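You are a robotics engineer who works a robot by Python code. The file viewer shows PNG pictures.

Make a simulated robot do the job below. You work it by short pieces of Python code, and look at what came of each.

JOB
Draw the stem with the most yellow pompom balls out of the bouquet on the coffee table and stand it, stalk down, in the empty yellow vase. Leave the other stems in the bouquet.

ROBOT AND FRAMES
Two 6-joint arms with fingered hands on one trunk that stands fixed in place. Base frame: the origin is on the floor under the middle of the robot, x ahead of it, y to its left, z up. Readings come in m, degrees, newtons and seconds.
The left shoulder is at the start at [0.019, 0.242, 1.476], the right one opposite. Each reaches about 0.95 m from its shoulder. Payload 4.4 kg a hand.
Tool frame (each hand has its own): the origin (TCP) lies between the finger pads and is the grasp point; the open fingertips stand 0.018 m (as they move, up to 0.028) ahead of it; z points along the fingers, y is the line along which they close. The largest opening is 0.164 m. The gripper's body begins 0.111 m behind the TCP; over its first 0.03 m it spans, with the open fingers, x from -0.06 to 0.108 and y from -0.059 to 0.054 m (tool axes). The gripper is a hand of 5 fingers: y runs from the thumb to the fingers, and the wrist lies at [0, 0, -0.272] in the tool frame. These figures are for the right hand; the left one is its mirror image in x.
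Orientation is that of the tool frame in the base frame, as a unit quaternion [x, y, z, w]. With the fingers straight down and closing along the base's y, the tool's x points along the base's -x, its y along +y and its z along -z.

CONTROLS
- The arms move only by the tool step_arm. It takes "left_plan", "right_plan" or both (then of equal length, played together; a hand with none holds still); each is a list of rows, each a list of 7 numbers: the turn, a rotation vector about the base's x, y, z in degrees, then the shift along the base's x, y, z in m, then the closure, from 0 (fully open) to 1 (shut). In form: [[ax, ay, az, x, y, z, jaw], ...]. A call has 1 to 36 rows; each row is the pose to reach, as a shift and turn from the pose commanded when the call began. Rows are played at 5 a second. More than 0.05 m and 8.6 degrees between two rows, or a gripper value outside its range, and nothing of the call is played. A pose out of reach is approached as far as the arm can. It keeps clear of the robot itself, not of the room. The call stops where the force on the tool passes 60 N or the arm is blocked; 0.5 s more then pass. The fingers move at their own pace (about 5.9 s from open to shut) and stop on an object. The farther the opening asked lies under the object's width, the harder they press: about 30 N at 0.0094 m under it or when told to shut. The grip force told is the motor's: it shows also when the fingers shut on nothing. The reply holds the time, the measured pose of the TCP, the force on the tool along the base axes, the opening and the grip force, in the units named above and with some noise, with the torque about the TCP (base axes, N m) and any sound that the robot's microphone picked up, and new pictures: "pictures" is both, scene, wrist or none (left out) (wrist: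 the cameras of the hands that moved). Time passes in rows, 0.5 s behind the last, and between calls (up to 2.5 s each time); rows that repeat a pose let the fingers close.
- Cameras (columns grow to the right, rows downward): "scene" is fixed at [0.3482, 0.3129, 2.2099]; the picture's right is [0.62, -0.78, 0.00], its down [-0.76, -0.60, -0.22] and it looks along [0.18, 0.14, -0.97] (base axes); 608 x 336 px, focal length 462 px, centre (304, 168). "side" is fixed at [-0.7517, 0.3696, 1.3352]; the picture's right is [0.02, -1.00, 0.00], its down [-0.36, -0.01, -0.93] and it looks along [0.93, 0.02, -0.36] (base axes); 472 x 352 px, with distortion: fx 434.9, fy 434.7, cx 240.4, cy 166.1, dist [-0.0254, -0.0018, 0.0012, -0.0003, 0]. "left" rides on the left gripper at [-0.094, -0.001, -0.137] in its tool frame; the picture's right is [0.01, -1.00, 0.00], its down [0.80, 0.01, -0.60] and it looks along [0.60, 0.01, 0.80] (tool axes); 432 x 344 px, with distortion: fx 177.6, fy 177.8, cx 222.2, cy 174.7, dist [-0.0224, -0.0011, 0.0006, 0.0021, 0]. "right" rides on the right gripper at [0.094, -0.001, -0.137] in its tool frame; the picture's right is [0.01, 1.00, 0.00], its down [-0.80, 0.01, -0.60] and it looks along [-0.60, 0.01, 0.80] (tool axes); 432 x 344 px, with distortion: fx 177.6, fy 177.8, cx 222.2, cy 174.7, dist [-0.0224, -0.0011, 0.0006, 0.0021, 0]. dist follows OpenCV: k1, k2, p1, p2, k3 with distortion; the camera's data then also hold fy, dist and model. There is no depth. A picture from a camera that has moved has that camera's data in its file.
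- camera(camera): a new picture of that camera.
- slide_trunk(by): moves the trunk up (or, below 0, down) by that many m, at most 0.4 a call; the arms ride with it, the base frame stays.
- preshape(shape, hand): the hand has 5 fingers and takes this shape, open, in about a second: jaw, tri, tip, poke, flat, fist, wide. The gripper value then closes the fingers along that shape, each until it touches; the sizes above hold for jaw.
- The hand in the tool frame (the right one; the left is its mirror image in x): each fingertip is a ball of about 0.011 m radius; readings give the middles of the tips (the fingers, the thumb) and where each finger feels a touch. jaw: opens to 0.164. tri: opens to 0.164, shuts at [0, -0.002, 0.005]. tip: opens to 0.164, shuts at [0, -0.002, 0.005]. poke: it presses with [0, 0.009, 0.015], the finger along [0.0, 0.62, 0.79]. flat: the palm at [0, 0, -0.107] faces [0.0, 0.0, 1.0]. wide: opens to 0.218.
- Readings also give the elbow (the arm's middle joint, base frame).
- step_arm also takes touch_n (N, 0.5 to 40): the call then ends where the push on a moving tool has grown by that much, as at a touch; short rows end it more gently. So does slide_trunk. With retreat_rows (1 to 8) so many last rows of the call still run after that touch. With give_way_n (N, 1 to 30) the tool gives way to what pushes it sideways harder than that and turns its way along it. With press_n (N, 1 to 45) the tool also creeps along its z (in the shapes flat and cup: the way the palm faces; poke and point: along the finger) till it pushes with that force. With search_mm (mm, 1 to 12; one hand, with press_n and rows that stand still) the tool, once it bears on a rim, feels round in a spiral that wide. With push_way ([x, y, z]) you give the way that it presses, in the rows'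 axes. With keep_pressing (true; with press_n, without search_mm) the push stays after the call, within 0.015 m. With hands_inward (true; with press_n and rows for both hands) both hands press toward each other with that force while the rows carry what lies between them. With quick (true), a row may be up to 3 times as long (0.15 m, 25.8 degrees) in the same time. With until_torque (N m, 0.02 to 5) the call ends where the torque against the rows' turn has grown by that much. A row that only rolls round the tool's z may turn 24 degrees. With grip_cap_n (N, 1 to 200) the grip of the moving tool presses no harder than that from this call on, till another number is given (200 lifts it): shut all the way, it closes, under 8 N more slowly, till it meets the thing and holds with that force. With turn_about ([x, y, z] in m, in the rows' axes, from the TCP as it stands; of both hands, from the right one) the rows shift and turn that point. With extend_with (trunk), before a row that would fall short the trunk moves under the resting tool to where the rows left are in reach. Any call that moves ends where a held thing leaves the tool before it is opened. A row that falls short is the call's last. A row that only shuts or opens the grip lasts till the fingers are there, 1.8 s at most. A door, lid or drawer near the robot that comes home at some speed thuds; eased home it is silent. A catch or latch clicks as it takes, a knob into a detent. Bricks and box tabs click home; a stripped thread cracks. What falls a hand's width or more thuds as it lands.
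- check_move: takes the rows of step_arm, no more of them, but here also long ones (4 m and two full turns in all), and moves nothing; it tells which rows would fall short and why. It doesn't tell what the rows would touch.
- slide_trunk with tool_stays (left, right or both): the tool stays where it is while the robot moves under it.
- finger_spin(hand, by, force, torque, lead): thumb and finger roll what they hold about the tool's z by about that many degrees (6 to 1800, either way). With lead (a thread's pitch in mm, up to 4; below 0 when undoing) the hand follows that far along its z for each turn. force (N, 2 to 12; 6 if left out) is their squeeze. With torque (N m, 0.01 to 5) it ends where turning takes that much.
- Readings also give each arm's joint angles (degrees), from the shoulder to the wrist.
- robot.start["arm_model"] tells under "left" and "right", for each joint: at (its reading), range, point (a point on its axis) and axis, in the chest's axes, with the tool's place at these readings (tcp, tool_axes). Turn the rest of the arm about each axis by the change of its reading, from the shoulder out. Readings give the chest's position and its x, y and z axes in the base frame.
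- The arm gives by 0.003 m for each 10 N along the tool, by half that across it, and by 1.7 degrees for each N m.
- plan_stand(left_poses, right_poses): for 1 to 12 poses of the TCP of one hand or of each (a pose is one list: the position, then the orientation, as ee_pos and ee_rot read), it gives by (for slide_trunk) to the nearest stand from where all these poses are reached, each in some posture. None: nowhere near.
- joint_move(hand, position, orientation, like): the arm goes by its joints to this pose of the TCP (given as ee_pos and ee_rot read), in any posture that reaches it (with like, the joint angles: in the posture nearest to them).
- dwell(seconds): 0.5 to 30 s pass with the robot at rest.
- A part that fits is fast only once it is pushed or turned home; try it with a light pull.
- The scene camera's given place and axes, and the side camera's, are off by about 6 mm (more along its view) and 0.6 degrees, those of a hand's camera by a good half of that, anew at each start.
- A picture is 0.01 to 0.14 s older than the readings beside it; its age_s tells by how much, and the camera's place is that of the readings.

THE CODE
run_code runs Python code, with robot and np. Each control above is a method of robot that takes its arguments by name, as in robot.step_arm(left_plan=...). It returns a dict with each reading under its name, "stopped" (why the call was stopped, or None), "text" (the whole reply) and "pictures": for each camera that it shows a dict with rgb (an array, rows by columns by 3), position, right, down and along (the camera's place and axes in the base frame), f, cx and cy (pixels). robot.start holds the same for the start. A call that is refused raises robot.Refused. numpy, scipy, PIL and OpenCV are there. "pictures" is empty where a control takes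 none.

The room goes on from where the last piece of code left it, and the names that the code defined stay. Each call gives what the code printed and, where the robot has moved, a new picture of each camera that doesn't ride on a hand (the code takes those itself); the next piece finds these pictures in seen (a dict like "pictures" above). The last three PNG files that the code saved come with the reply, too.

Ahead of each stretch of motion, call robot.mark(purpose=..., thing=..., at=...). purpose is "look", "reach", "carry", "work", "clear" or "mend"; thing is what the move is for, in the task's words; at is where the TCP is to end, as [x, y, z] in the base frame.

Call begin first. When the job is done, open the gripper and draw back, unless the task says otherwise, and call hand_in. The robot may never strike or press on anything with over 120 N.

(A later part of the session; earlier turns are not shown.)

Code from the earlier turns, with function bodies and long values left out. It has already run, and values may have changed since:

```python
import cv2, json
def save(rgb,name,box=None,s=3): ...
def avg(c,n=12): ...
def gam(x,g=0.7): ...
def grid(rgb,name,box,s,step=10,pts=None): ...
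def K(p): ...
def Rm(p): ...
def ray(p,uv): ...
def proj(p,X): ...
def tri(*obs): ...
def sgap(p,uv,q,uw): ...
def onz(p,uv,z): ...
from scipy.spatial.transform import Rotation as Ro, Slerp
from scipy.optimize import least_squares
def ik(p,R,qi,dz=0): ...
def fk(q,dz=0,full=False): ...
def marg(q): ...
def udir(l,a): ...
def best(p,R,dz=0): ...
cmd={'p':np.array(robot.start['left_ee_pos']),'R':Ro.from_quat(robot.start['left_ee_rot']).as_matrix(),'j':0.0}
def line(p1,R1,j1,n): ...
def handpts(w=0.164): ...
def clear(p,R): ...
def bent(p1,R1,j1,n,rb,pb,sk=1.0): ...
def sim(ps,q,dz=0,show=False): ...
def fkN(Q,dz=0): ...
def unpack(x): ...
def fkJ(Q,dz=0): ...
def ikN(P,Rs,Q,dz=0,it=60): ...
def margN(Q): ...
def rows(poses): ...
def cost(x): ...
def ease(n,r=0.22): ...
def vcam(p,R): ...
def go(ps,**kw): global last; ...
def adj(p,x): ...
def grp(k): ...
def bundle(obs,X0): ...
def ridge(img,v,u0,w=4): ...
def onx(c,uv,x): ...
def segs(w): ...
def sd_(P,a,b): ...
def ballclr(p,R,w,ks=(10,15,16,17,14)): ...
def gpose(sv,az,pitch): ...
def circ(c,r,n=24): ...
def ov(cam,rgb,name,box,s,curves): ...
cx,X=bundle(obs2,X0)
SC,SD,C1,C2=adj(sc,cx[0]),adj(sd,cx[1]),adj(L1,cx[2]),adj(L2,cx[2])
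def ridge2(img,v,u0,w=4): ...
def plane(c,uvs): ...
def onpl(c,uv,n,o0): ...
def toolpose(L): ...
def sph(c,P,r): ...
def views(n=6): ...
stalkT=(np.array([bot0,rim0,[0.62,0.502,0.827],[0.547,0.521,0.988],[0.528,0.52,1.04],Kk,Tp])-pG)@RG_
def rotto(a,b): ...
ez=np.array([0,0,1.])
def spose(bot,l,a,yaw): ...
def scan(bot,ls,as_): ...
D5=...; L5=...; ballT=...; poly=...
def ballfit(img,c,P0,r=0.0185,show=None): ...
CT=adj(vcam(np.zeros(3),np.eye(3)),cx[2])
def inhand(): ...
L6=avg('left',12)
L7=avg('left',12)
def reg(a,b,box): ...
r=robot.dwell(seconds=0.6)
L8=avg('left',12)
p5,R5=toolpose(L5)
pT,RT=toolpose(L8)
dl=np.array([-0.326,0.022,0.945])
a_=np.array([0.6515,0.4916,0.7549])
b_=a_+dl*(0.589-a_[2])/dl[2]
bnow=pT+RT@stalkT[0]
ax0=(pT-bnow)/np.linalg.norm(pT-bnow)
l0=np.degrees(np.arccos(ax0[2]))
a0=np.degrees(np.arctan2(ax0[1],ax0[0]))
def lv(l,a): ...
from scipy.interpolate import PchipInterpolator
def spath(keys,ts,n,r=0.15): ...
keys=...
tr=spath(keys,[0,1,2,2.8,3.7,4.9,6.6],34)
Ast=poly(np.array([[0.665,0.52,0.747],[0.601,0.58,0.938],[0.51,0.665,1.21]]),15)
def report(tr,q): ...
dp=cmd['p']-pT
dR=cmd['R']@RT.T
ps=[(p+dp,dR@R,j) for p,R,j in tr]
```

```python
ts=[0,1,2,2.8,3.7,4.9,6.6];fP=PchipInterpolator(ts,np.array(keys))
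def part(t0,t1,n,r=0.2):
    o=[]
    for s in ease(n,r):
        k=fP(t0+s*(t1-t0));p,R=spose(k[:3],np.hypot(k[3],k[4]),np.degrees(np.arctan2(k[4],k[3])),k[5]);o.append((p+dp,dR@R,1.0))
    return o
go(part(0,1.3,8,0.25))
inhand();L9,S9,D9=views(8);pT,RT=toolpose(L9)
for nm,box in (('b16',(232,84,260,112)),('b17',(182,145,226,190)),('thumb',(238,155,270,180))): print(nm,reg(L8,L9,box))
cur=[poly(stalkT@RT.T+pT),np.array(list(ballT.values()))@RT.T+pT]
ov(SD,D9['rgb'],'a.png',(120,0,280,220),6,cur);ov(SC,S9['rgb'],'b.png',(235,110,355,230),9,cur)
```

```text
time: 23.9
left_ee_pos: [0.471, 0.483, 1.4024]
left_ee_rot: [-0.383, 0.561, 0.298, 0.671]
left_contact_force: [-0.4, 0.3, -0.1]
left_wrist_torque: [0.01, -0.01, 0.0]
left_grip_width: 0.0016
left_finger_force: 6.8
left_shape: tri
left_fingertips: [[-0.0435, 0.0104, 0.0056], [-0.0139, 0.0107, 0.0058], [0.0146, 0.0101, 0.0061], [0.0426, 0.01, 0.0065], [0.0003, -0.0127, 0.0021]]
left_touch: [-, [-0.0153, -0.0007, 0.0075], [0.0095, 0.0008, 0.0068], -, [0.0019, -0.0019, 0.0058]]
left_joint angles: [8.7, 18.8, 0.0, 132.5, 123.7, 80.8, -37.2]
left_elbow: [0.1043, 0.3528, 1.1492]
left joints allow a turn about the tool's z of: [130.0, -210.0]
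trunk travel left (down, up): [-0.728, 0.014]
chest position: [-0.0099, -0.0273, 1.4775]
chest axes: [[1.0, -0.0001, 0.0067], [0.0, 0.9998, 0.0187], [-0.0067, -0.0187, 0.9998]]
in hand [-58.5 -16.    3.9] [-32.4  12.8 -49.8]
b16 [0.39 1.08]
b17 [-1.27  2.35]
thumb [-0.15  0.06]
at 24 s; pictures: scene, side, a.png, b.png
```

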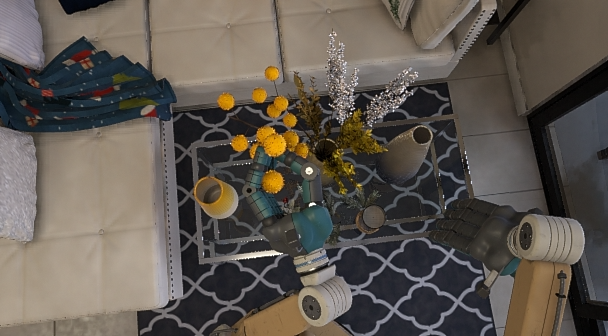

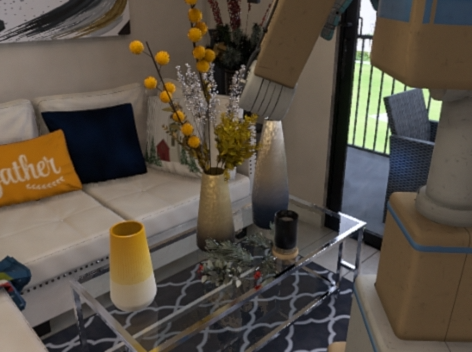

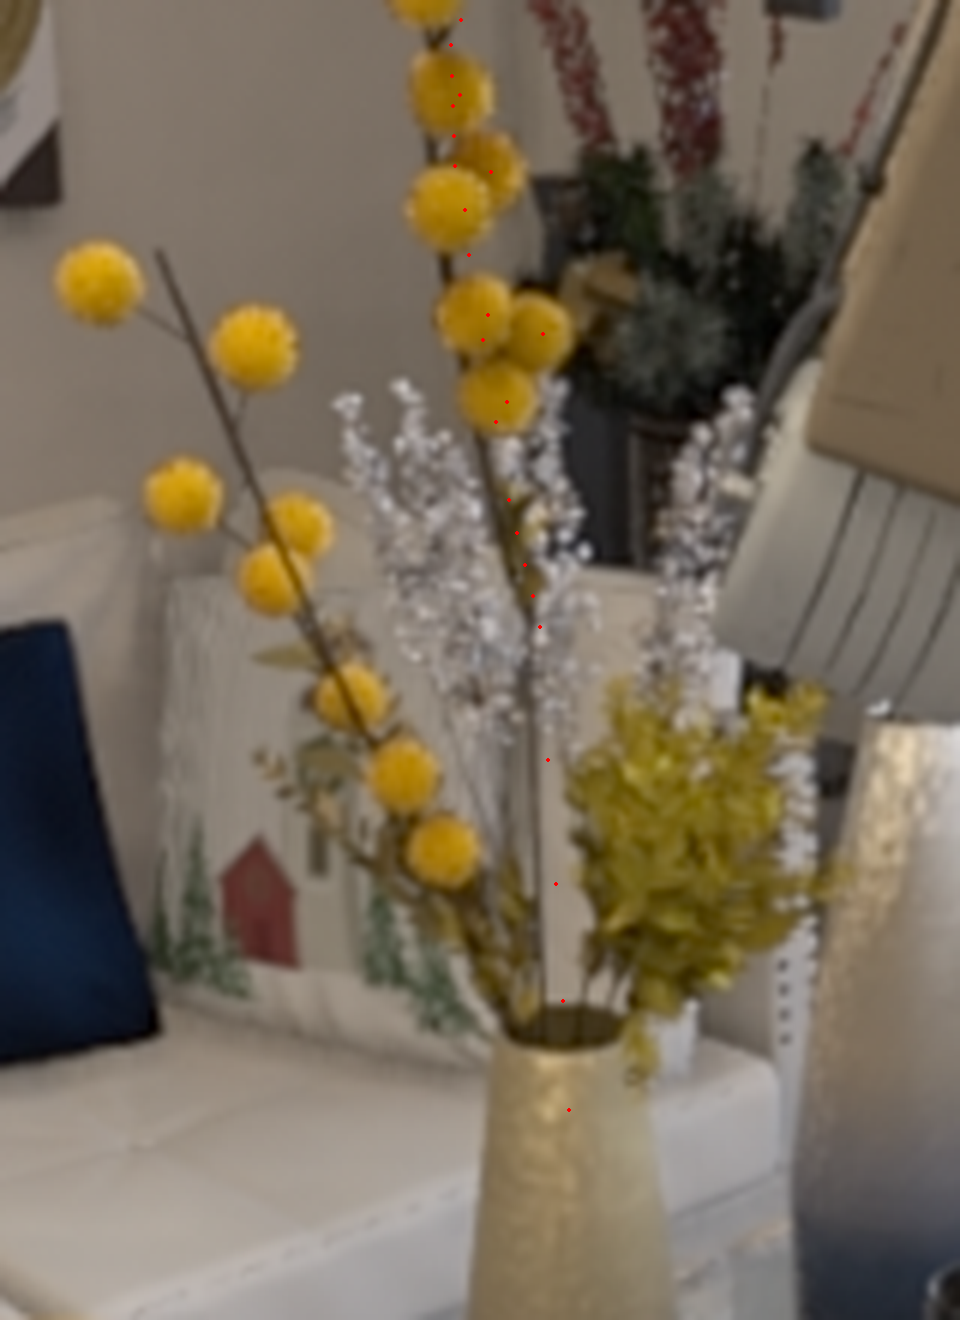

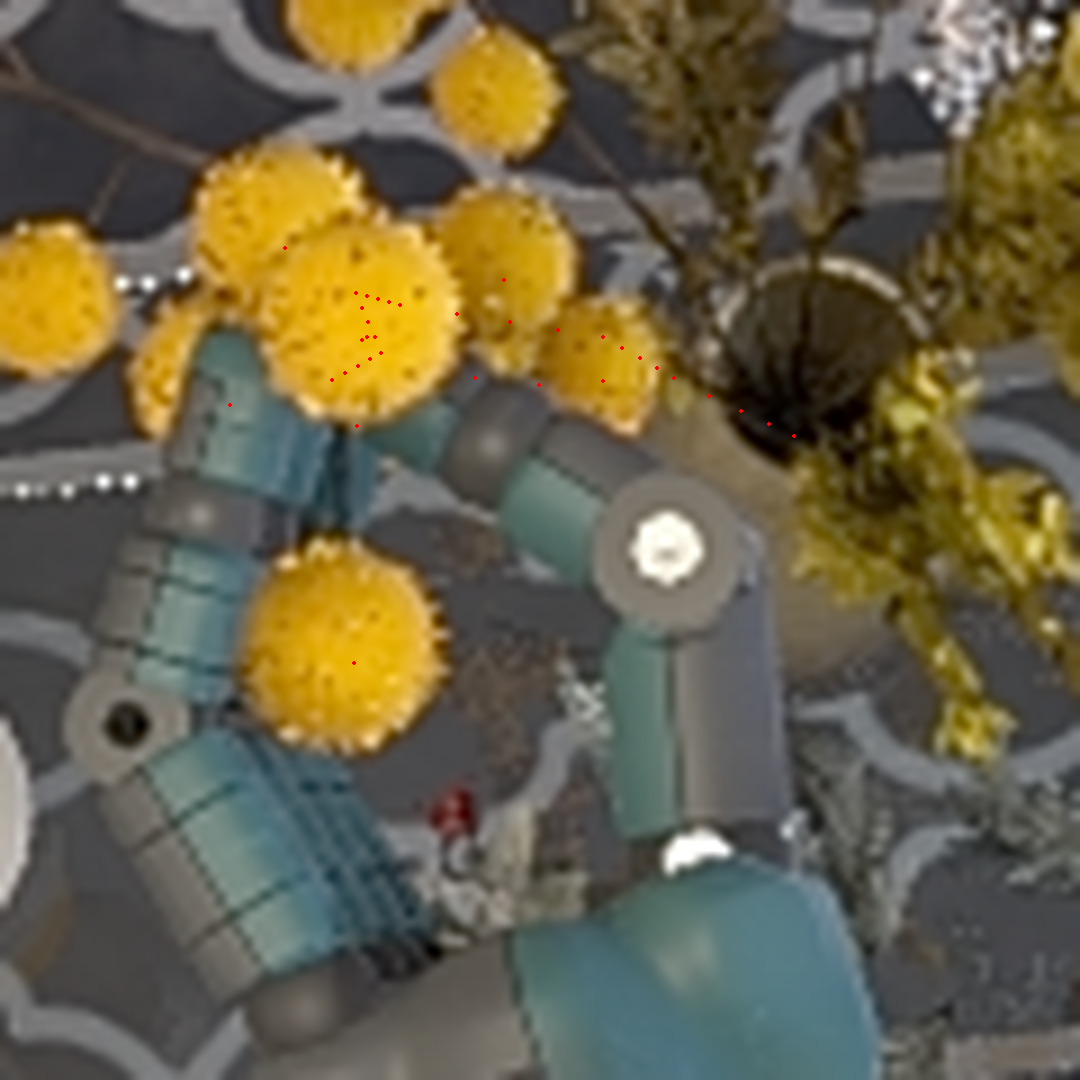

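```python
ps=part(1.3,6.6,27,0.17)
ps=[(p+np.array([0,-0.005,0])*min(1,(i+1)/5),R,j) for i,(p,R,j) in enumerate(ps)]
robot.mark(purpose='carry',thing='the stem with the most yellow pompom balls, to the empty yellow vase',at=[float(x) for x in ps[-1][0]])
go(ps)
inhand();L10,S10,D10=views(10);pT,RT=toolpose(L10)
cur=[poly(stalkT@RT.T+pT),np.array(list(ballT.values()))@RT.T+pT]
ov(SD,D10['rgb'],'a.png',(90,0,270,260),5,cur);ov(SC,S10['rgb'],'b.png',(170,140,300,270),9,cur)
```

```text
time: 30.5
left_ee_pos: [0.3565, 0.5259, 1.4469]
left_ee_rot: [-0.449, 0.465, 0.561, 0.517]
left_contact_force: [-0.2, 1.0, 0.0]
left_wrist_torque: [-0.01, 0.01, -0.03]
left_grip_width: 0.0014
left_finger_force: 6.7
left_shape: tri
left_fingertips: [[-0.0436, 0.0096, 0.0058], [-0.0138, 0.0086, 0.0058], [0.0137, 0.0091, 0.0059], [0.0429, 0.0091, 0.0061], [0.0003, -0.0127, 0.0021]]
left_touch: [[-0.0391, 0.0252, -0.035], [-0.0146, -0.0005, 0.0096], [0.0102, 0.0013, 0.0075], -, [0.002, -0.0009, 0.0034]]
left_joint angles: [15.3, 21.9, 0.0, 127.0, 98.1, 100.5, -55.9]
left_elbow: [0.149, 0.3669, 1.1667]
left joints allow a turn about the tool's z of: [110.0, -230.0]
trunk travel left (down, up): [-0.728, 0.014]
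chest position: [-0.0096, -0.0271, 1.4775]
chest axes: [[1.0, -0.0001, 0.0064], [0.0, 0.9998, 0.0187], [-0.0064, -0.0187, 0.9998]]
in hand [-57.8 -16.6  10.3] [-35.6  10.2 -48.1]
at 31 s; pictures: scene, side, a.png, b.png
```

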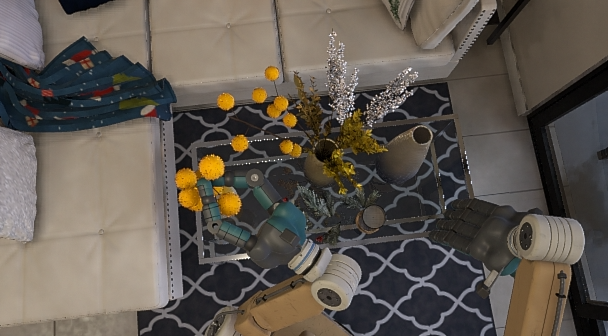

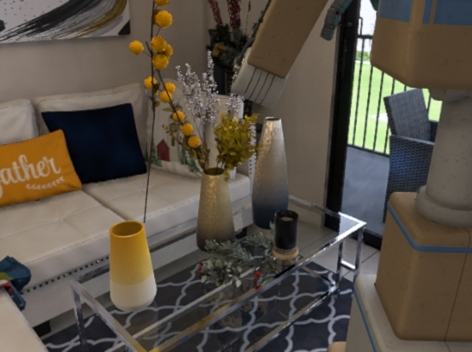

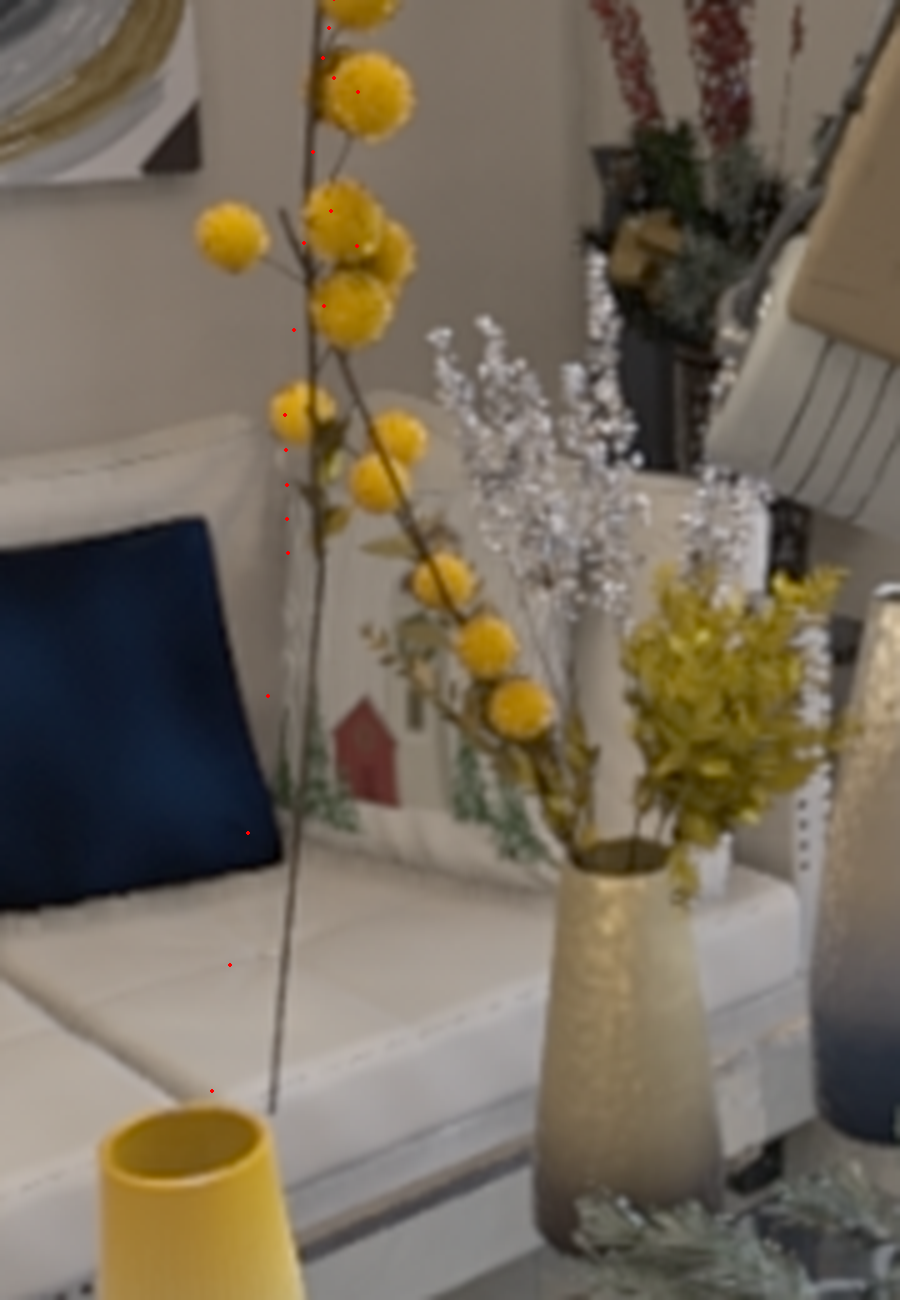

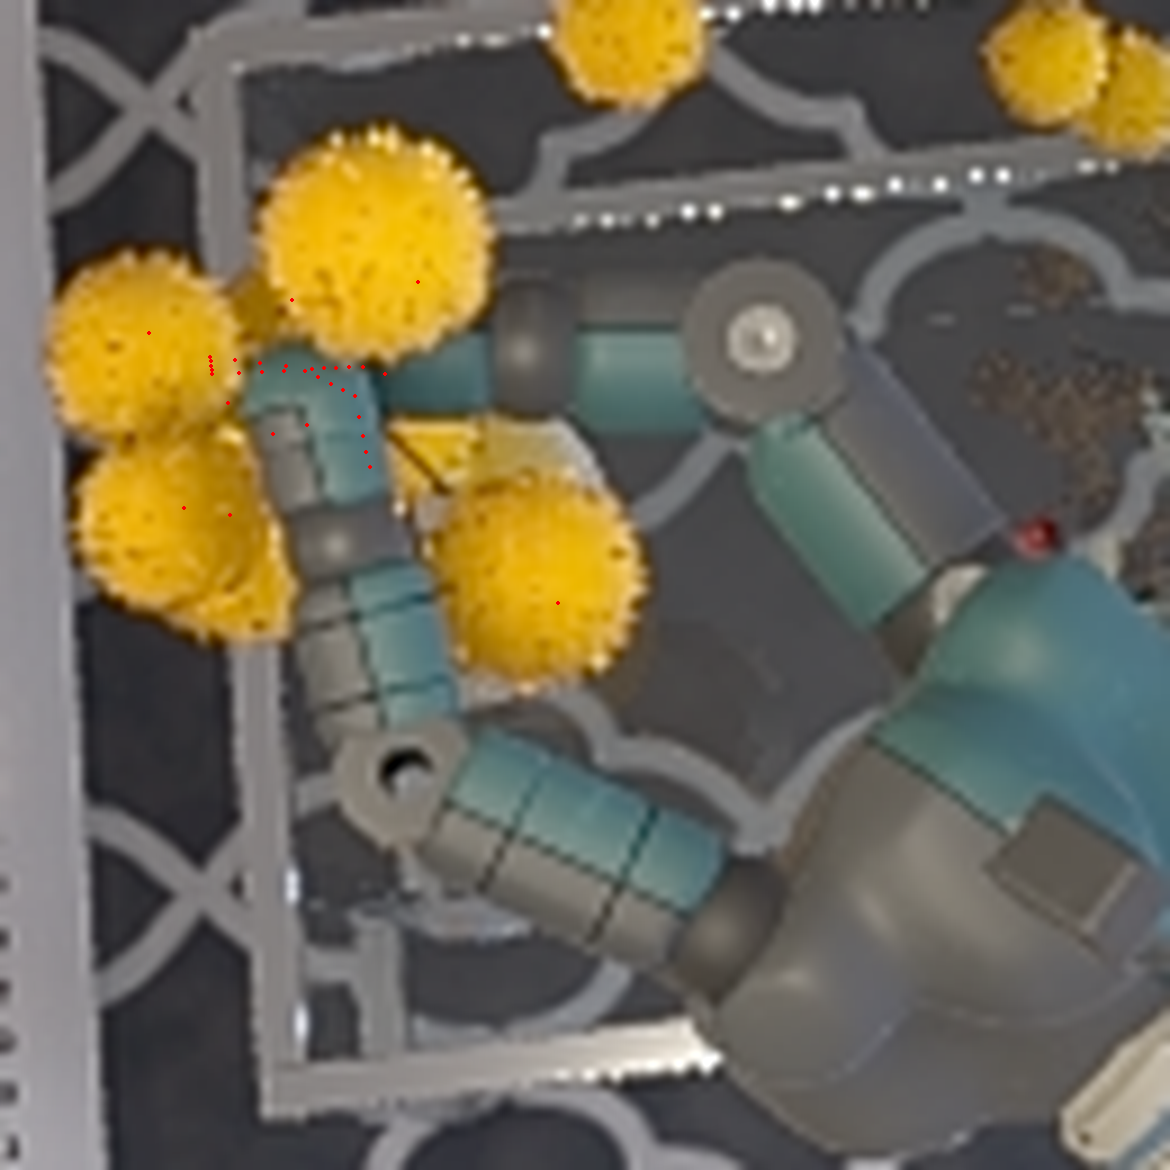

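```python
R10=avg('right',10)
grid(gam(D10['rgb']),'a.png',(135,0,185,125),10,step=5)
grid(gam(L10['rgb']),'b.png',(150,60,300,250),6)
grid(gam(S10['rgb']),'c.png',(170,145,250,225),14,step=5)
print(proj(adj(R10,cx[3]),np.array([[0.35,0.67,0.73],[0.35,0.62,0.95]])))
```

```text
[[465.329 -27.432]
 [541.829 -39.284]]
at 31 s; pictures: a.png, b.png, c.png
```

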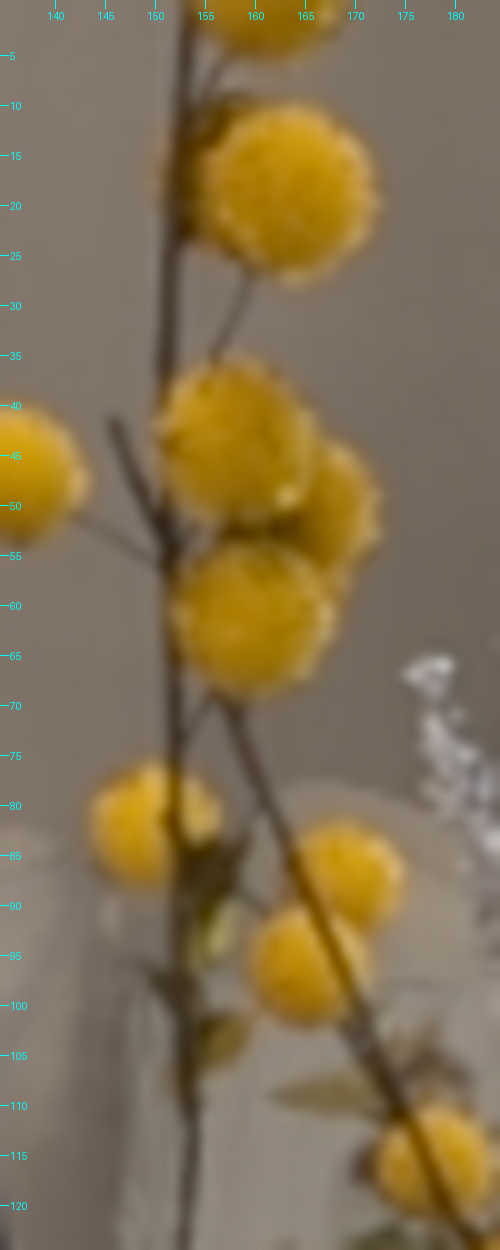

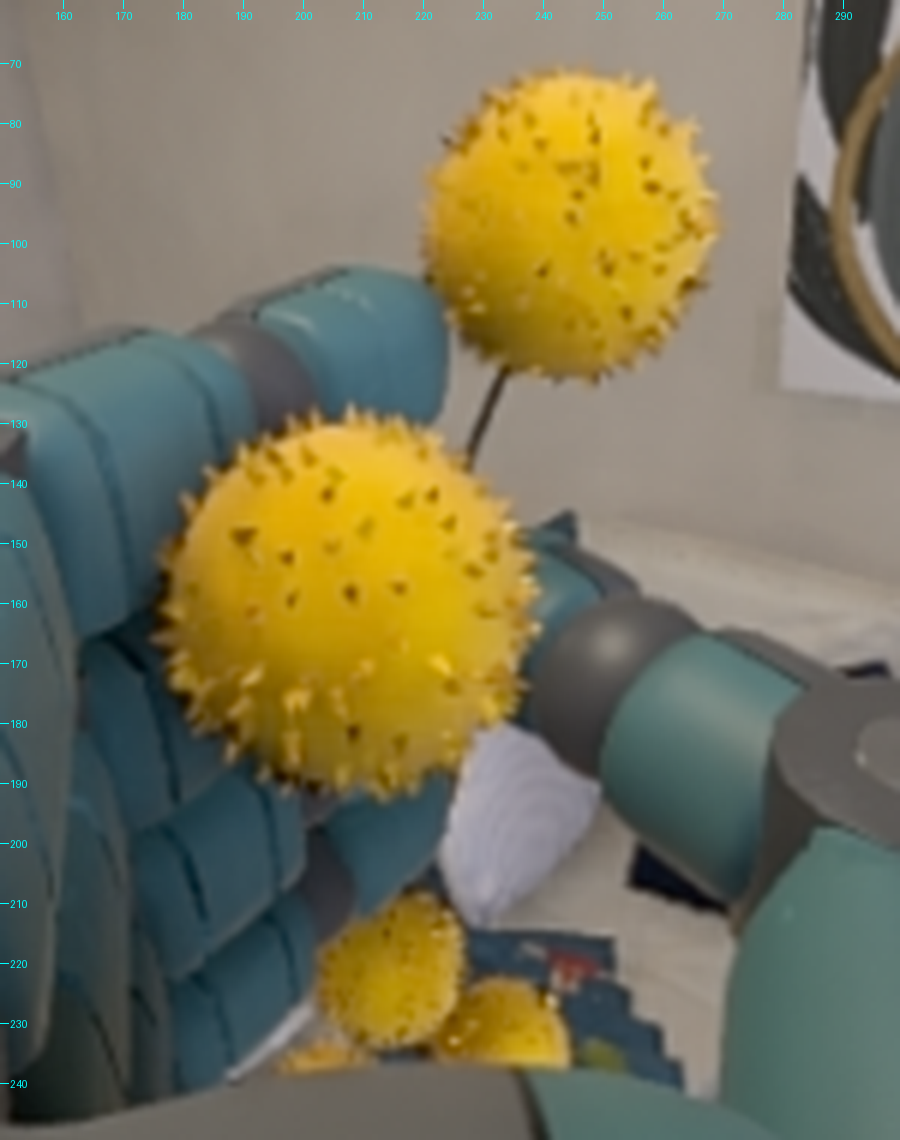

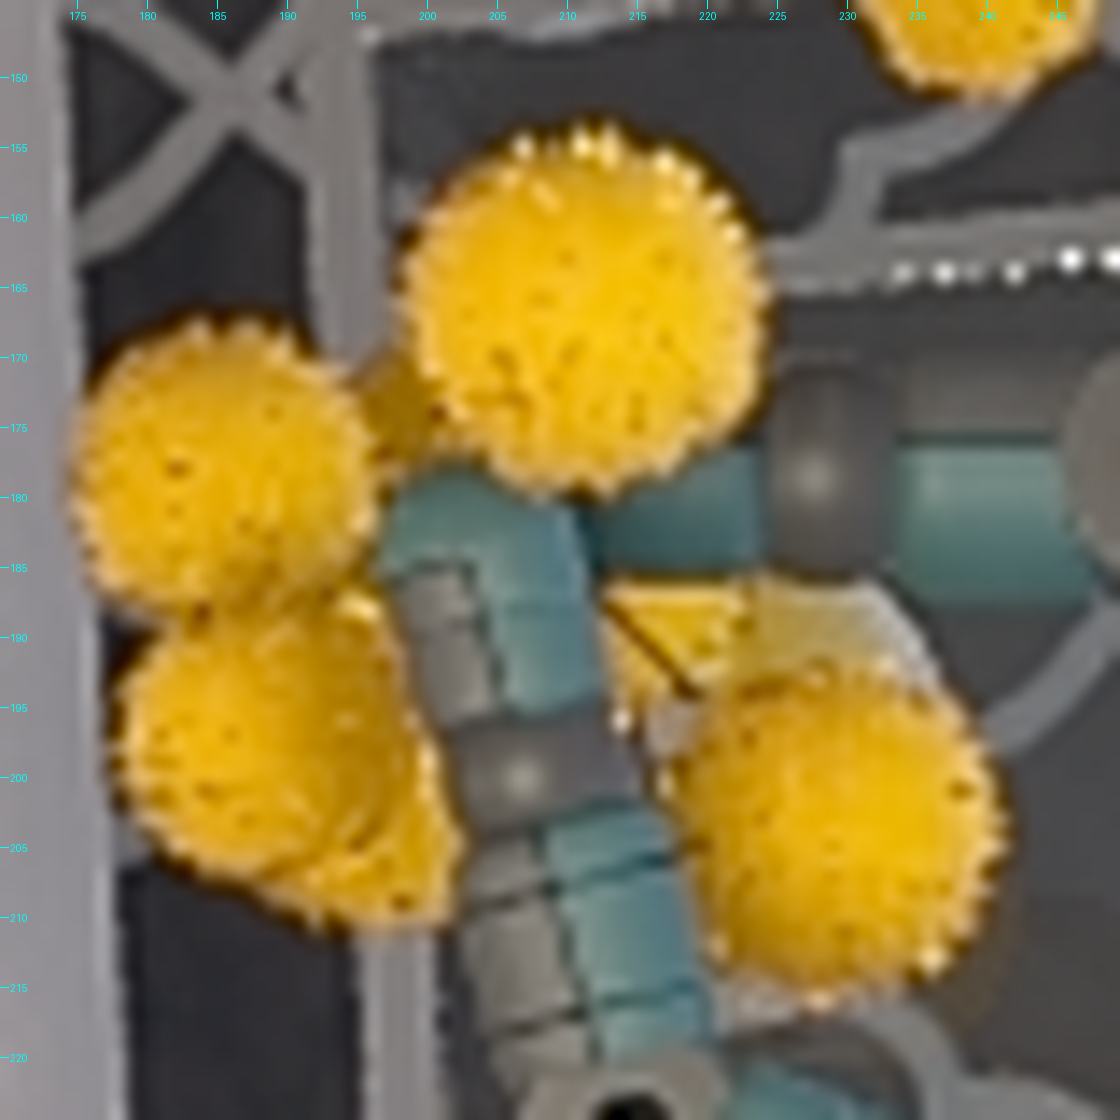

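```python
FR={5:(L5,[(SD,k,uv) for k,uv in {10:(187.1,44.3),15:(187.1,49.3),14:(192.9,63.9),11:(200.7,73.5),18:(192.9,82.7),13:(198.9,96.7),12:(208.3,98.3),19:(202.5,108.7)}.items()]+[(SC,k,uv) for k,uv in {10:(262.7,154.8),16:(262.8,172.7),17:(259.3,201.8),11:(287.3,157),12:(298.2,164.3)}.items()]),
9:(L9,[(SD,k,uv) for k,uv in {14:(194.7,14.8),11:(200.5,27.8),18:(194.3,34),13:(199,51.7),12:(208.7,54.7),19:(202.5,65.7)}.items()]+[(SC,k,uv) for k,uv in {16:(274.2,144.6),17:(272.3,181.2),10:(265.7,135.1),11:(289.8,138.6)}.items()]),
10:(L10,[(SD,k,uv) for k,uv in {18:(163.7,18.7),14:(161.5,-2.7),11:(157.8,16.8),13:(158.3,43.4),12:(164.7,50.8),19:(159.8,61.2)}.items()]+[(SC,k,uv) for k,uv in {16:(211.1,166.7),10:(185.7,178.4),15:(188.6,197.2),17:(228.8,204),18:(195.5,201.3)}.items()]+[(adj(L10,cx[2]),14,(214.3,221)),(adj(L10,cx[2]),11,(233,234.5))])}
LN={5:[(SD,(ridge(D5['rgb'],v,210+(v-140)*.1,2)[0],v)) for v in (142,148,154,160,165)]+[(SC,uv) for uv in [(311,159),(314,158.8),(317,158.6)]],
9:[(SD,(ridge(D9['rgb'],v,208.8+(v-133)*.04,1)[0],v)) for v in (125,133,140)]+[(SD,(210,164.5))],
10:[(SD,(ridge(D10['rgb'],v,153.6-(v-110)*.085,2)[0],v)) for v in (115,125,135,180,195,210)]}
def dray(c,uv,P):
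    o,d=ray(c,uv);return o,d
def stemfit(FR,LN,TIP):
    fs=list(FR);HB={f:[ballfit(FR[f][0]['rgb'],CT,ballT[k]+[0,.002,.005],0.019) for k in (16,17)] for f in fs}
    def W(f,x,P):
        p,R=toolpose(FR[f][0]);y=x[6+6*fs.index(f):][:6];return (Ro.from_rotvec(y[:3]).apply(P)+y[3:])@R.T+p
    def res(x):
        Nn,E=x[:3],x[3:6];o=[(Nn[0]-stalkT[1][0])/0.003]
        for f in fs:
            for c,k,uv in FR[f][1]: o+=list((proj(c,W(f,x,ballT[k]))[0]-uv)/0.5)
            c=adj(FR[f][0],cx[2])
            for k,h in zip((16,17),HB[f]): o+=list((proj(c,W(f,x,ballT[k]))[0]-proj(CT,h)[0])/2.5)
            a,b=W(f,x,Nn),W(f,x,E)
            for c,uv in LN.get(f,[]):
                oo,d=ray(c,uv);n=np.cross(d,b-a);o.append((a-oo)@n/np.linalg.norm(n)/0.0012)
            for c,uv in TIP.get(f,[]): o+=list((proj(c,b)[0]-uv)/0.5)
        return np.array(o)
    s=least_squares(res,np.r_[stalkT[1],stalkT[0],np.zeros(6*len(fs))],x_scale=0.003,loss='soft_l1',f_scale=2)
    print('rms',np.sqrt(np.mean(s.fun**2)))
    for i,f in enumerate(fs): print(f,np.degrees(s.x[6+6*i:9+6*i]),s.x[9+6*i:12+6*i]*1000,'knee',W(f,s.x,s.x[:3]),'tip',W(f,s.x,s.x[3:6]))
    return s.x,W
xs,Wf=stemfit(FR,LN,{10:[(SD,(144.1,221.8))]})
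print(X['yv'])
```

```text
rms 0.8354454982669496
5 [3.53  0.74  0.442] [-1.353  0.468  4.636] knee [0.605 0.495 0.892] tip [0.705 0.488 0.593]
9 [ 1.816 -0.1    0.746] [-1.405 -0.095  4.419] knee [0.597 0.499 1.014] tip [0.669 0.503 0.707]
10 [-0.951  3.912  1.374] [-0.787  1.151  5.398] knee [0.352 0.616 1.048] tip [0.332 0.663 0.737]
[0.349 0.72  0.705]
at 31 s; pictures: none, as the robot has not moved
```

```python
def update(f):
    global pT,RT,kneeT,tipT,bT
    pT,RT=toolpose(FR[f][0])
    kneeT=(Wf(f,xs,xs[:3])-pT)@RT;tipT=(Wf(f,xs,xs[3:6])-pT)@RT
    bT={k:(Wf(f,xs,v)-pT)@RT for k,v in ballT.items()}
update(10)
axT=(kneeT-tipT)/np.linalg.norm(kneeT-tipT);com=np.mean(list(bT.values()),0)-tipT;offT=com-axT*(com@axT)
axw=RT@axT;Rv=rotto(axw,ez)@RT;o_=Rv@offT;aeq=np.degrees(np.arctan2(o_[1],o_[0]));print(axw,o_,aeq)
yv=X['yv']
def ipose(tip,lx,ly,yaw):
    R=rotto(ez,udir(np.hypot(lx,ly),np.degrees(np.arctan2(ly,lx))))@Ro.from_rotvec([0,0,np.radians(yaw)]).as_matrix()@Rv
    return np.array(tip)-R@tipT,R
qn=np.array(last['left_joint angles'])
for yaw in (-30,-20,-10,0,10):
  for da in (0,12):
    a=aeq+yaw+da;e_=udir(90,a);p,R=ipose([*(yv-0.042*e_)[:2],0.46],*lv(18,a),yaw)
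    q,e=ik(p,R,np.array([-20,15,0,115,90,90,10.]));q2,e2=ik(p-0.14*R[:,2],R,q)
    print(yaw,round(a),p,R[:,2],q.round(0),round(e,3),q2.round(0),round(e2,3))
```

```text
[ 0.064 -0.15   0.987] [-0.028 -0.012  0.   ] -157.54797074124673
-30 -188 [0.138 0.728 1.138] [0.456 0.882 0.121] [-50.  44.   0. 103. 107.  68.  62.] 0.0 [-59.  21.   0. 112.  85.  64.  62.] 0.0
-30 -176 [0.138 0.69  1.137] [0.447 0.877 0.178] [-49.  37.   0. 105.  99.  69.  59.] 0.0 [-57.  12.   0. 109.  73.  64.  63.] 0.0
-20 -178 [0.14  0.691 1.138] [0.296 0.948 0.121] [-45.  36.   0. 109. 110.  76.  47.] 0.0 [-52.   7.   0. 117.  83.  65.  46.] 0.0
-20 -166 [0.146 0.654 1.137] [0.288 0.941 0.178] [-43.  28.   0. 109. 100.  75.  44.] 0.0 [-51.  -2.   0. 113.  71.  65.  49.] 0.0
-10 -168 [0.148 0.655 1.138] [0.127 0.985 0.121] [-38.  27.   0. 112. 108.  83.  35.] 0.0 [-43.  -5.   0. 116.  78.  70.  35.] 0.0
-10 -156 [0.16  0.62  1.137] [0.12  0.977 0.178] [-35.  19.   0. 110.  97.  82.  32.] 0.0 [-41. -12.   0. 111.  67.  71.  38.] 0.0
0 -158 [0.163 0.621 1.138] [-0.046  0.992  0.121] [-29.  20.   0. 110. 104.  92.  25.] 0.0 [-31. -11.   0. 111.  75.  81.  26.] 0.0
0 -146 [0.181 0.588 1.137] [-0.052  0.983  0.178] [-26.  13.   0. 108.  94.  90.  23.] 0.0 [-27. -15.   0. 104.  67.  83.  28.] 0.0
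10 -148 [0.183 0.591 1.138] [-0.218  0.969  0.121] [-19.  15.   0. 106.  99. 101.  19.] 0.0 [-16. -10.   0. 102.  75.  96.  19.] 0.0
10 -136 [0.206 0.561 1.137] [-0.221  0.959  0.178] [-16.  10.   0. 101.  91. 101.  17.] 0.0 [-11. -12.   0.  93.  70. 100.  21.] 0.0
at 31 s; pictures: none, as the robot has not moved
```

```python
af=-160;ef=udir(90,af);yawf=-6
lnow=np.degrees(np.arccos(axw[2]));anow=np.degrees(np.arctan2(axw[1],axw[0]))
keys2=[[*(pT+RT@tipT),*lv(lnow,anow),0],
 [0.348,0.713,0.724,0.5,-8.2,-0.8],
 [0.352,0.724,0.680,-3,-7.5,-2],
 [0.363,0.731,0.585,-9.8,-6.6,-4],
 [*(yv-0.036*ef)[:2],0.49,*lv(16.3,af),yawf]]
f2=PchipInterpolator([0,0.9,1.7,3.1,4.5],np.array(keys2))
tr=[]
for s in ease(24,0.2):
    k=f2(4.5*s);p,R=ipose(k[:3],*k[3:]);tr.append((p,R,1.0))
q=qn
for p,R,j in tr:
    q,e=ik(p,R,q);t=p+R@tipT;a=R@axT;cr=t+a*(0.705-t[2])/a[2]
    bl=np.array(list(bT.values()))@R.T+p
    print(p,q.round(0),round(e,3),t,(cr-yv)[:2],round(np.linalg.norm(bl-X[2],axis=1).min()-0.038,3))
dp=cmd['p']-pT;dR=cmd['R']@RT.T;print(dp)
ps=[(p+dp,dR@R,j) for p,R,j in tr]
pe,Re=ipose([*(yv-0.042*ef)[:2],0.46],*lv(18,af),yawf)
ck=robot.check_move(left_plan=rows(ps+[(pe,Re,1),(pe-0.14*Re[:,2],Re,0.5)]))['text'];print(ck)
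if ck.startswith('every'):
    robot.mark(purpose='carry',thing='the stem with the most yellow pompom balls, stalk down into the yellow vase',at=[float(x) for x in pe])
    go(ps)
    inhand();L11,S11,D11=views(10);pT,RT=toolpose(L11)
    cur=[np.linspace(tipT,kneeT,12)@RT.T+pT,np.array(list(bT.values()))@RT.T+pT]
    ov(SD,D11['rgb'],'a.png',(60,0,220,320),4,cur);ov(SC,S11['rgb'],'b.png',(100,160,260,336),7,cur)
```

```text
[0.358 0.528 1.447] [ 15.  22.   0. 127.  99. 101. -56.] 0.0 [0.333 0.666 0.737] [-0.018 -0.049] 0.087
[0.356 0.535 1.447] [ 15.  24.   0. 127. 100. 102. -55.] 0.0 [0.335 0.672 0.736] [-0.016 -0.043] 0.086
[0.354 0.545 1.446] [ 14.  27.   0. 127. 103. 104. -53.] 0.0 [0.338 0.682 0.735] [-0.013 -0.034] 0.085
[0.35  0.557 1.444] [ 13.  31.   0. 128. 106. 106. -51.] 0.0 [0.342 0.693 0.733] [-0.009 -0.023] 0.084
[0.343 0.57  1.441] [ 11.  35.   0. 128. 110. 108. -48.] 0.0 [0.345 0.705 0.729] [-0.005 -0.012] 0.086
[0.334 0.58  1.436] [  8.  38.   0. 129. 113. 110. -44.] 0.0 [0.348 0.713 0.724] [-0.002 -0.005] 0.091
[0.324 0.587 1.428] [  5.  41.   0. 130. 115. 112. -41.] 0.0 [0.349 0.717 0.716] [ 0.    -0.002] 0.097
[0.312 0.593 1.415] [  2.  42.   0. 131. 117. 112. -37.] 0.0 [0.35  0.72  0.703] [ 0.001 -0.   ] 0.104
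[0.3   0.598 1.4  ] [ -2.  43.   0. 132. 118. 113. -32.] 0.0 [0.351 0.723 0.689] [0.001 0.   ] 0.113
[0.288 0.602 1.385] [ -5.  43.   0. 133. 119. 112. -28.] 0.0 [0.353 0.725 0.674] [0.001 0.001] 0.122
[0.276 0.606 1.369] [ -9.  43.   0. 133. 119. 112. -23.] 0.0 [0.354 0.726 0.66 ] [0.001 0.   ] 0.133
[0.263 0.609 1.352] [-13.  43.   0. 133. 119. 111. -19.] 0.0 [0.356 0.728 0.644] [ 0. -0.] 0.146
[0.25  0.613 1.335] [-16.  41.   0. 133. 119. 109. -14.] 0.0 [0.357 0.729 0.628] [-0.001 -0.001] 0.159
[0.238 0.616 1.316] [-20.  40.   0. 132. 118. 107.  -9.] 0.0 [0.359 0.73  0.612] [-0.003 -0.001] 0.171
[0.226 0.618 1.298] [-23.  38.   0. 131. 117. 105.  -5.] 0.0 [0.361 0.731 0.596] [-0.005 -0.002] 0.182
[0.216 0.621 1.28 ] [-25.  36.   0. 130. 116. 103.  -1.] 0.0 [0.364 0.731 0.58 ] [-0.008 -0.004] 0.192
[0.206 0.624 1.263] [-28.  34.   0. 129. 115. 100.   3.] 0.0 [0.366 0.731 0.565] [-0.011 -0.005] 0.203
[0.197 0.626 1.245] [-29.  33.   0. 127. 113.  98.   7.] 0.0 [0.369 0.732 0.549] [-0.013 -0.006] 0.214
[0.189 0.629 1.227] [-31.  31.   0. 125. 112.  95.  11.] 0.0 [0.373 0.732 0.534] [-0.016 -0.007] 0.225
[0.182 0.631 1.209] [-32.  29.   0. 122. 111.  93.  15.] 0.0 [0.376 0.732 0.519] [-0.019 -0.007] 0.237
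[0.177 0.633 1.195] [-33.  28.   0. 120. 110.  92.  18.] 0.0 [0.379 0.732 0.507] [-0.022 -0.008] 0.246
[0.173 0.635 1.184] [-33.  27.   0. 119. 109.  90.  20.] 0.0 [0.381 0.732 0.498] [-0.024 -0.009] 0.253
[0.171 0.635 1.178] [-33.  26.   0. 118. 109.  90.  22.] 0.0 [0.383 0.732 0.492] [-0.025 -0.009] 0.257
[0.17  0.636 1.175] [-34.  26.   0. 117. 108.  89.  22.] 0.0 [0.383 0.732 0.49 ] [-0.025 -0.009] 0.259
[-0.002 -0.002  0.003]
left hand would fall short: row 26 (row 26: the arm would meet the robot's body; short by 0.018 m and 0.0 degrees; the last pose is in reach with the trunk moved by -0.7 m; with extend_with the robot looks for a place from which the rows are in reach)
left fingertips at the last pose, as now bent (base frame): [[0.13, 0.496, 1.154], [0.138, 0.5, 1.127], [0.147, 0.503, 1.1], [0.155, 0.506, 1.073], [0.163, 0.495, 1.119]]
at 31 s; pictures: scene, side
```

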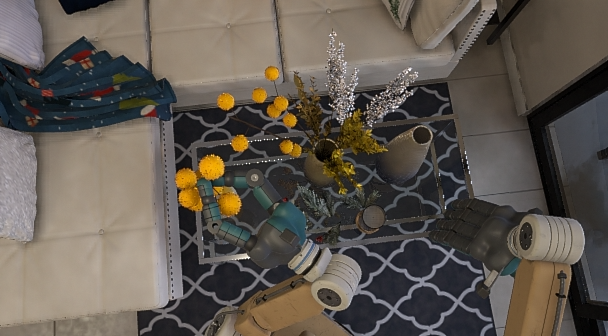

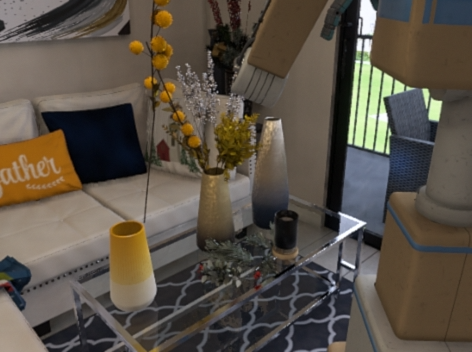

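```python
def mk(af,yawf):
    ef=udir(90,af)
    keys2=[[*(pT+RT@tipT),*lv(lnow,anow),0],
     [0.348,0.713,0.724,0.8,-8.5,0.2*yawf],
     [0.352,0.724,0.680,-2.5,-7.8,0.42*yawf],
     [0.363,0.731,0.585,-9.5,-6.3,0.75*yawf],
     [*(yv-0.036*ef)[:2],0.49,*lv(16.3,af),yawf]]
    f2=PchipInterpolator([0,0.9,1.7,3.1,4.5],np.array(keys2));tr=[]
    for s in ease(24,0.2):
        k=f2(4.5*s);p,R=ipose(k[:3],*k[3:]);tr.append((p+dp,dR@R,1.0))
    return tr,ipose([*(yv-0.042*ef)[:2],0.46],*lv(18,af),yawf)
for af,yawf in ((-160,-6),(-166,-12),(-172,-17)):
    ps,(pe,Re)=mk(af,yawf);q=qn;m=99
    for p,R,j in ps: q,e=ik(p,R,q);m=min(m,marg(q))
    print(af,yawf,m,pe)
    for ex in ([0,0,0],[0.05,0,0.02],[0.08,0,0.06]):
        print('  ',ex,robot.check_move(left_plan=rows(ps+[(pe,Re,1),(pe-0.10*Re[:,2],Re,0.5),(pe-0.16*Re[:,2]+ex,Re,0.5)]))['text'].split('\n')[0][:140])
```

```text
-160 -6 4.085781453112062 [0.157 0.631 1.138]
   [0, 0, 0] left hand would fall short: row 27 (row 27: the arm would meet the robot's body; short by 0.036 m and 0.0 degrees; the last pose is in reach
   [0.05, 0, 0.02] left hand would fall short: row 27 (row 27: the arm would meet the robot's body; short by 0.042 m and 0.0 degrees; the last pose is in reach
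   [0.08, 0, 0.06] left hand would fall short: row 27 (row 27: the arm would meet the robot's body; short by 0.052 m and 0.0 degrees; the last pose is in reach
-166 -12 4.352236950847455 [0.149 0.651 1.138]
   [0, 0, 0] left hand would fall short: row 27 (row 27: the arm would meet the robot's body; short by 0.011 m and 0.0 degrees; no clear posture reaches 
   [0.05, 0, 0.02] left hand would fall short: row 27 (row 27: the arm would meet the robot's body; short by 0.012 m and 0.0 degrees; no clear posture reaches 
   [0.08, 0, 0.06] left hand would fall short: row 27 (row 27: the arm would meet the robot's body; short by 0.016 m and 0.0 degrees; no clear posture reaches 
-172 -17 4.462504283727384 [0.143 0.672 1.138]
   [0, 0, 0] every row is in reach
   [0.05, 0, 0.02] every row is in reach
   [0.08, 0, 0.06] every row is in reach
at 31 s; pictures: scene, side
```

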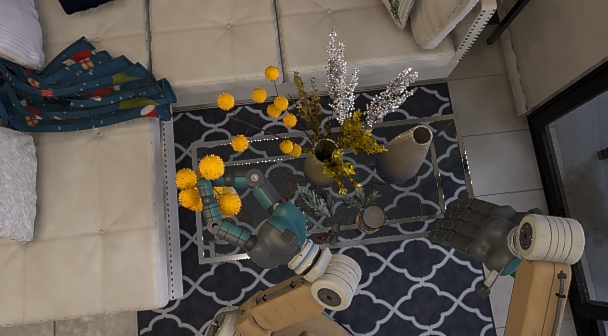

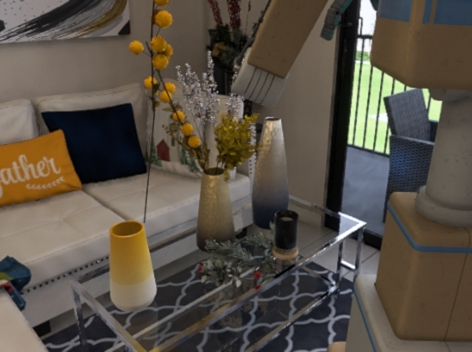

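```python
af,yawf=-174,-18;ef=udir(90,af)
keys2=[[*(pT+RT@tipT),*lv(lnow,anow),0],
     [0.348,0.713,0.724,0.8,-8.5,0.2*yawf],
     [0.352,0.724,0.680,-2.5,-7.8,0.42*yawf],
     [0.363,0.729,0.585,-9.5,-5.3,0.75*yawf],
     [*(yv-0.036*ef)[:2],0.49,*lv(16.3,af),yawf]]
f2=PchipInterpolator([0,0.9,1.7,3.1,4.5],np.array(keys2));ps=[]
for s in ease(24,0.2):
    k=f2(4.5*s);p,R=ipose(k[:3],*k[3:]);ps.append((p+dp,dR@R,1.0))
pe,Re=ipose([*(yv-0.042*ef)[:2],0.46],*lv(18,af),yawf)
ck=robot.check_move(left_plan=rows(ps+[(pe,Re,1),(pe-0.16*Re[:,2],Re,0.5)]))['text'];print(ck)
if ck.startswith('every'):
    robot.mark(purpose='carry',thing='the stem with the most yellow pompom balls, stalk down into the yellow vase',at=[float(x) for x in pe])
    go(ps)
    inhand();L11,S11,D11=views(10);pT,RT=toolpose(L11)
    cur=[np.linspace(tipT,kneeT,12)@RT.T+pT,np.array(list(bT.values()))@RT.T+pT]
    ov(SD,D11['rgb'],'a.png',(50,0,210,320),4,cur);ov(SC,S11['rgb'],'b.png',(90,160,250,336),7,cur)
```

```text
every row is in reach
left fingertips at the last pose, as now bent (base frame): [[0.081, 0.534, 1.153], [0.091, 0.536, 1.126], [0.099, 0.537, 1.099], [0.108, 0.538, 1.072], [0.114, 0.526, 1.118]]
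time: 35.6
left_ee_pos: [0.1566, 0.6805, 1.1767]
left_ee_rot: [-0.466, 0.469, 0.373, 0.651]
left_contact_force: [0.1, 0.2, -0.3]
left_wrist_torque: [-0.04, 0.04, 0.03]
left_grip_width: 0.001
left_finger_force: 6.2
left_shape: tri
left_fingertips: [[-0.0436, 0.0096, 0.0058], [-0.0138, 0.0086, 0.0058], [0.0137, 0.0091, 0.0059], [0.0429, 0.0091, 0.0061], [0.0003, -0.0127, 0.0021]]
left_touch: [-, -, [0.0089, 0.0017, 0.0082], -, [0.002, -0.0005, 0.0042]]
left_joint angles: [-43.9, 38.9, 0.0, 116.1, 114.5, 81.4, 37.5]
left_elbow: [-0.2004, 0.4386, 1.2746]
left joints allow a turn about the tool's z of: [200.0, -130.0]
trunk travel left (down, up): [-0.728, 0.014]
chest position: [-0.0128, -0.0257, 1.4782]
chest axes: [[1.0, -0.0002, 0.009], [0.0, 0.9998, 0.0177], [-0.009, -0.0177, 0.9998]]
in hand [-57.8 -19.3   7.5] [-35.1   9.9 -48.2]
at 36 s; pictures: scene, side, a.png, b.png
```

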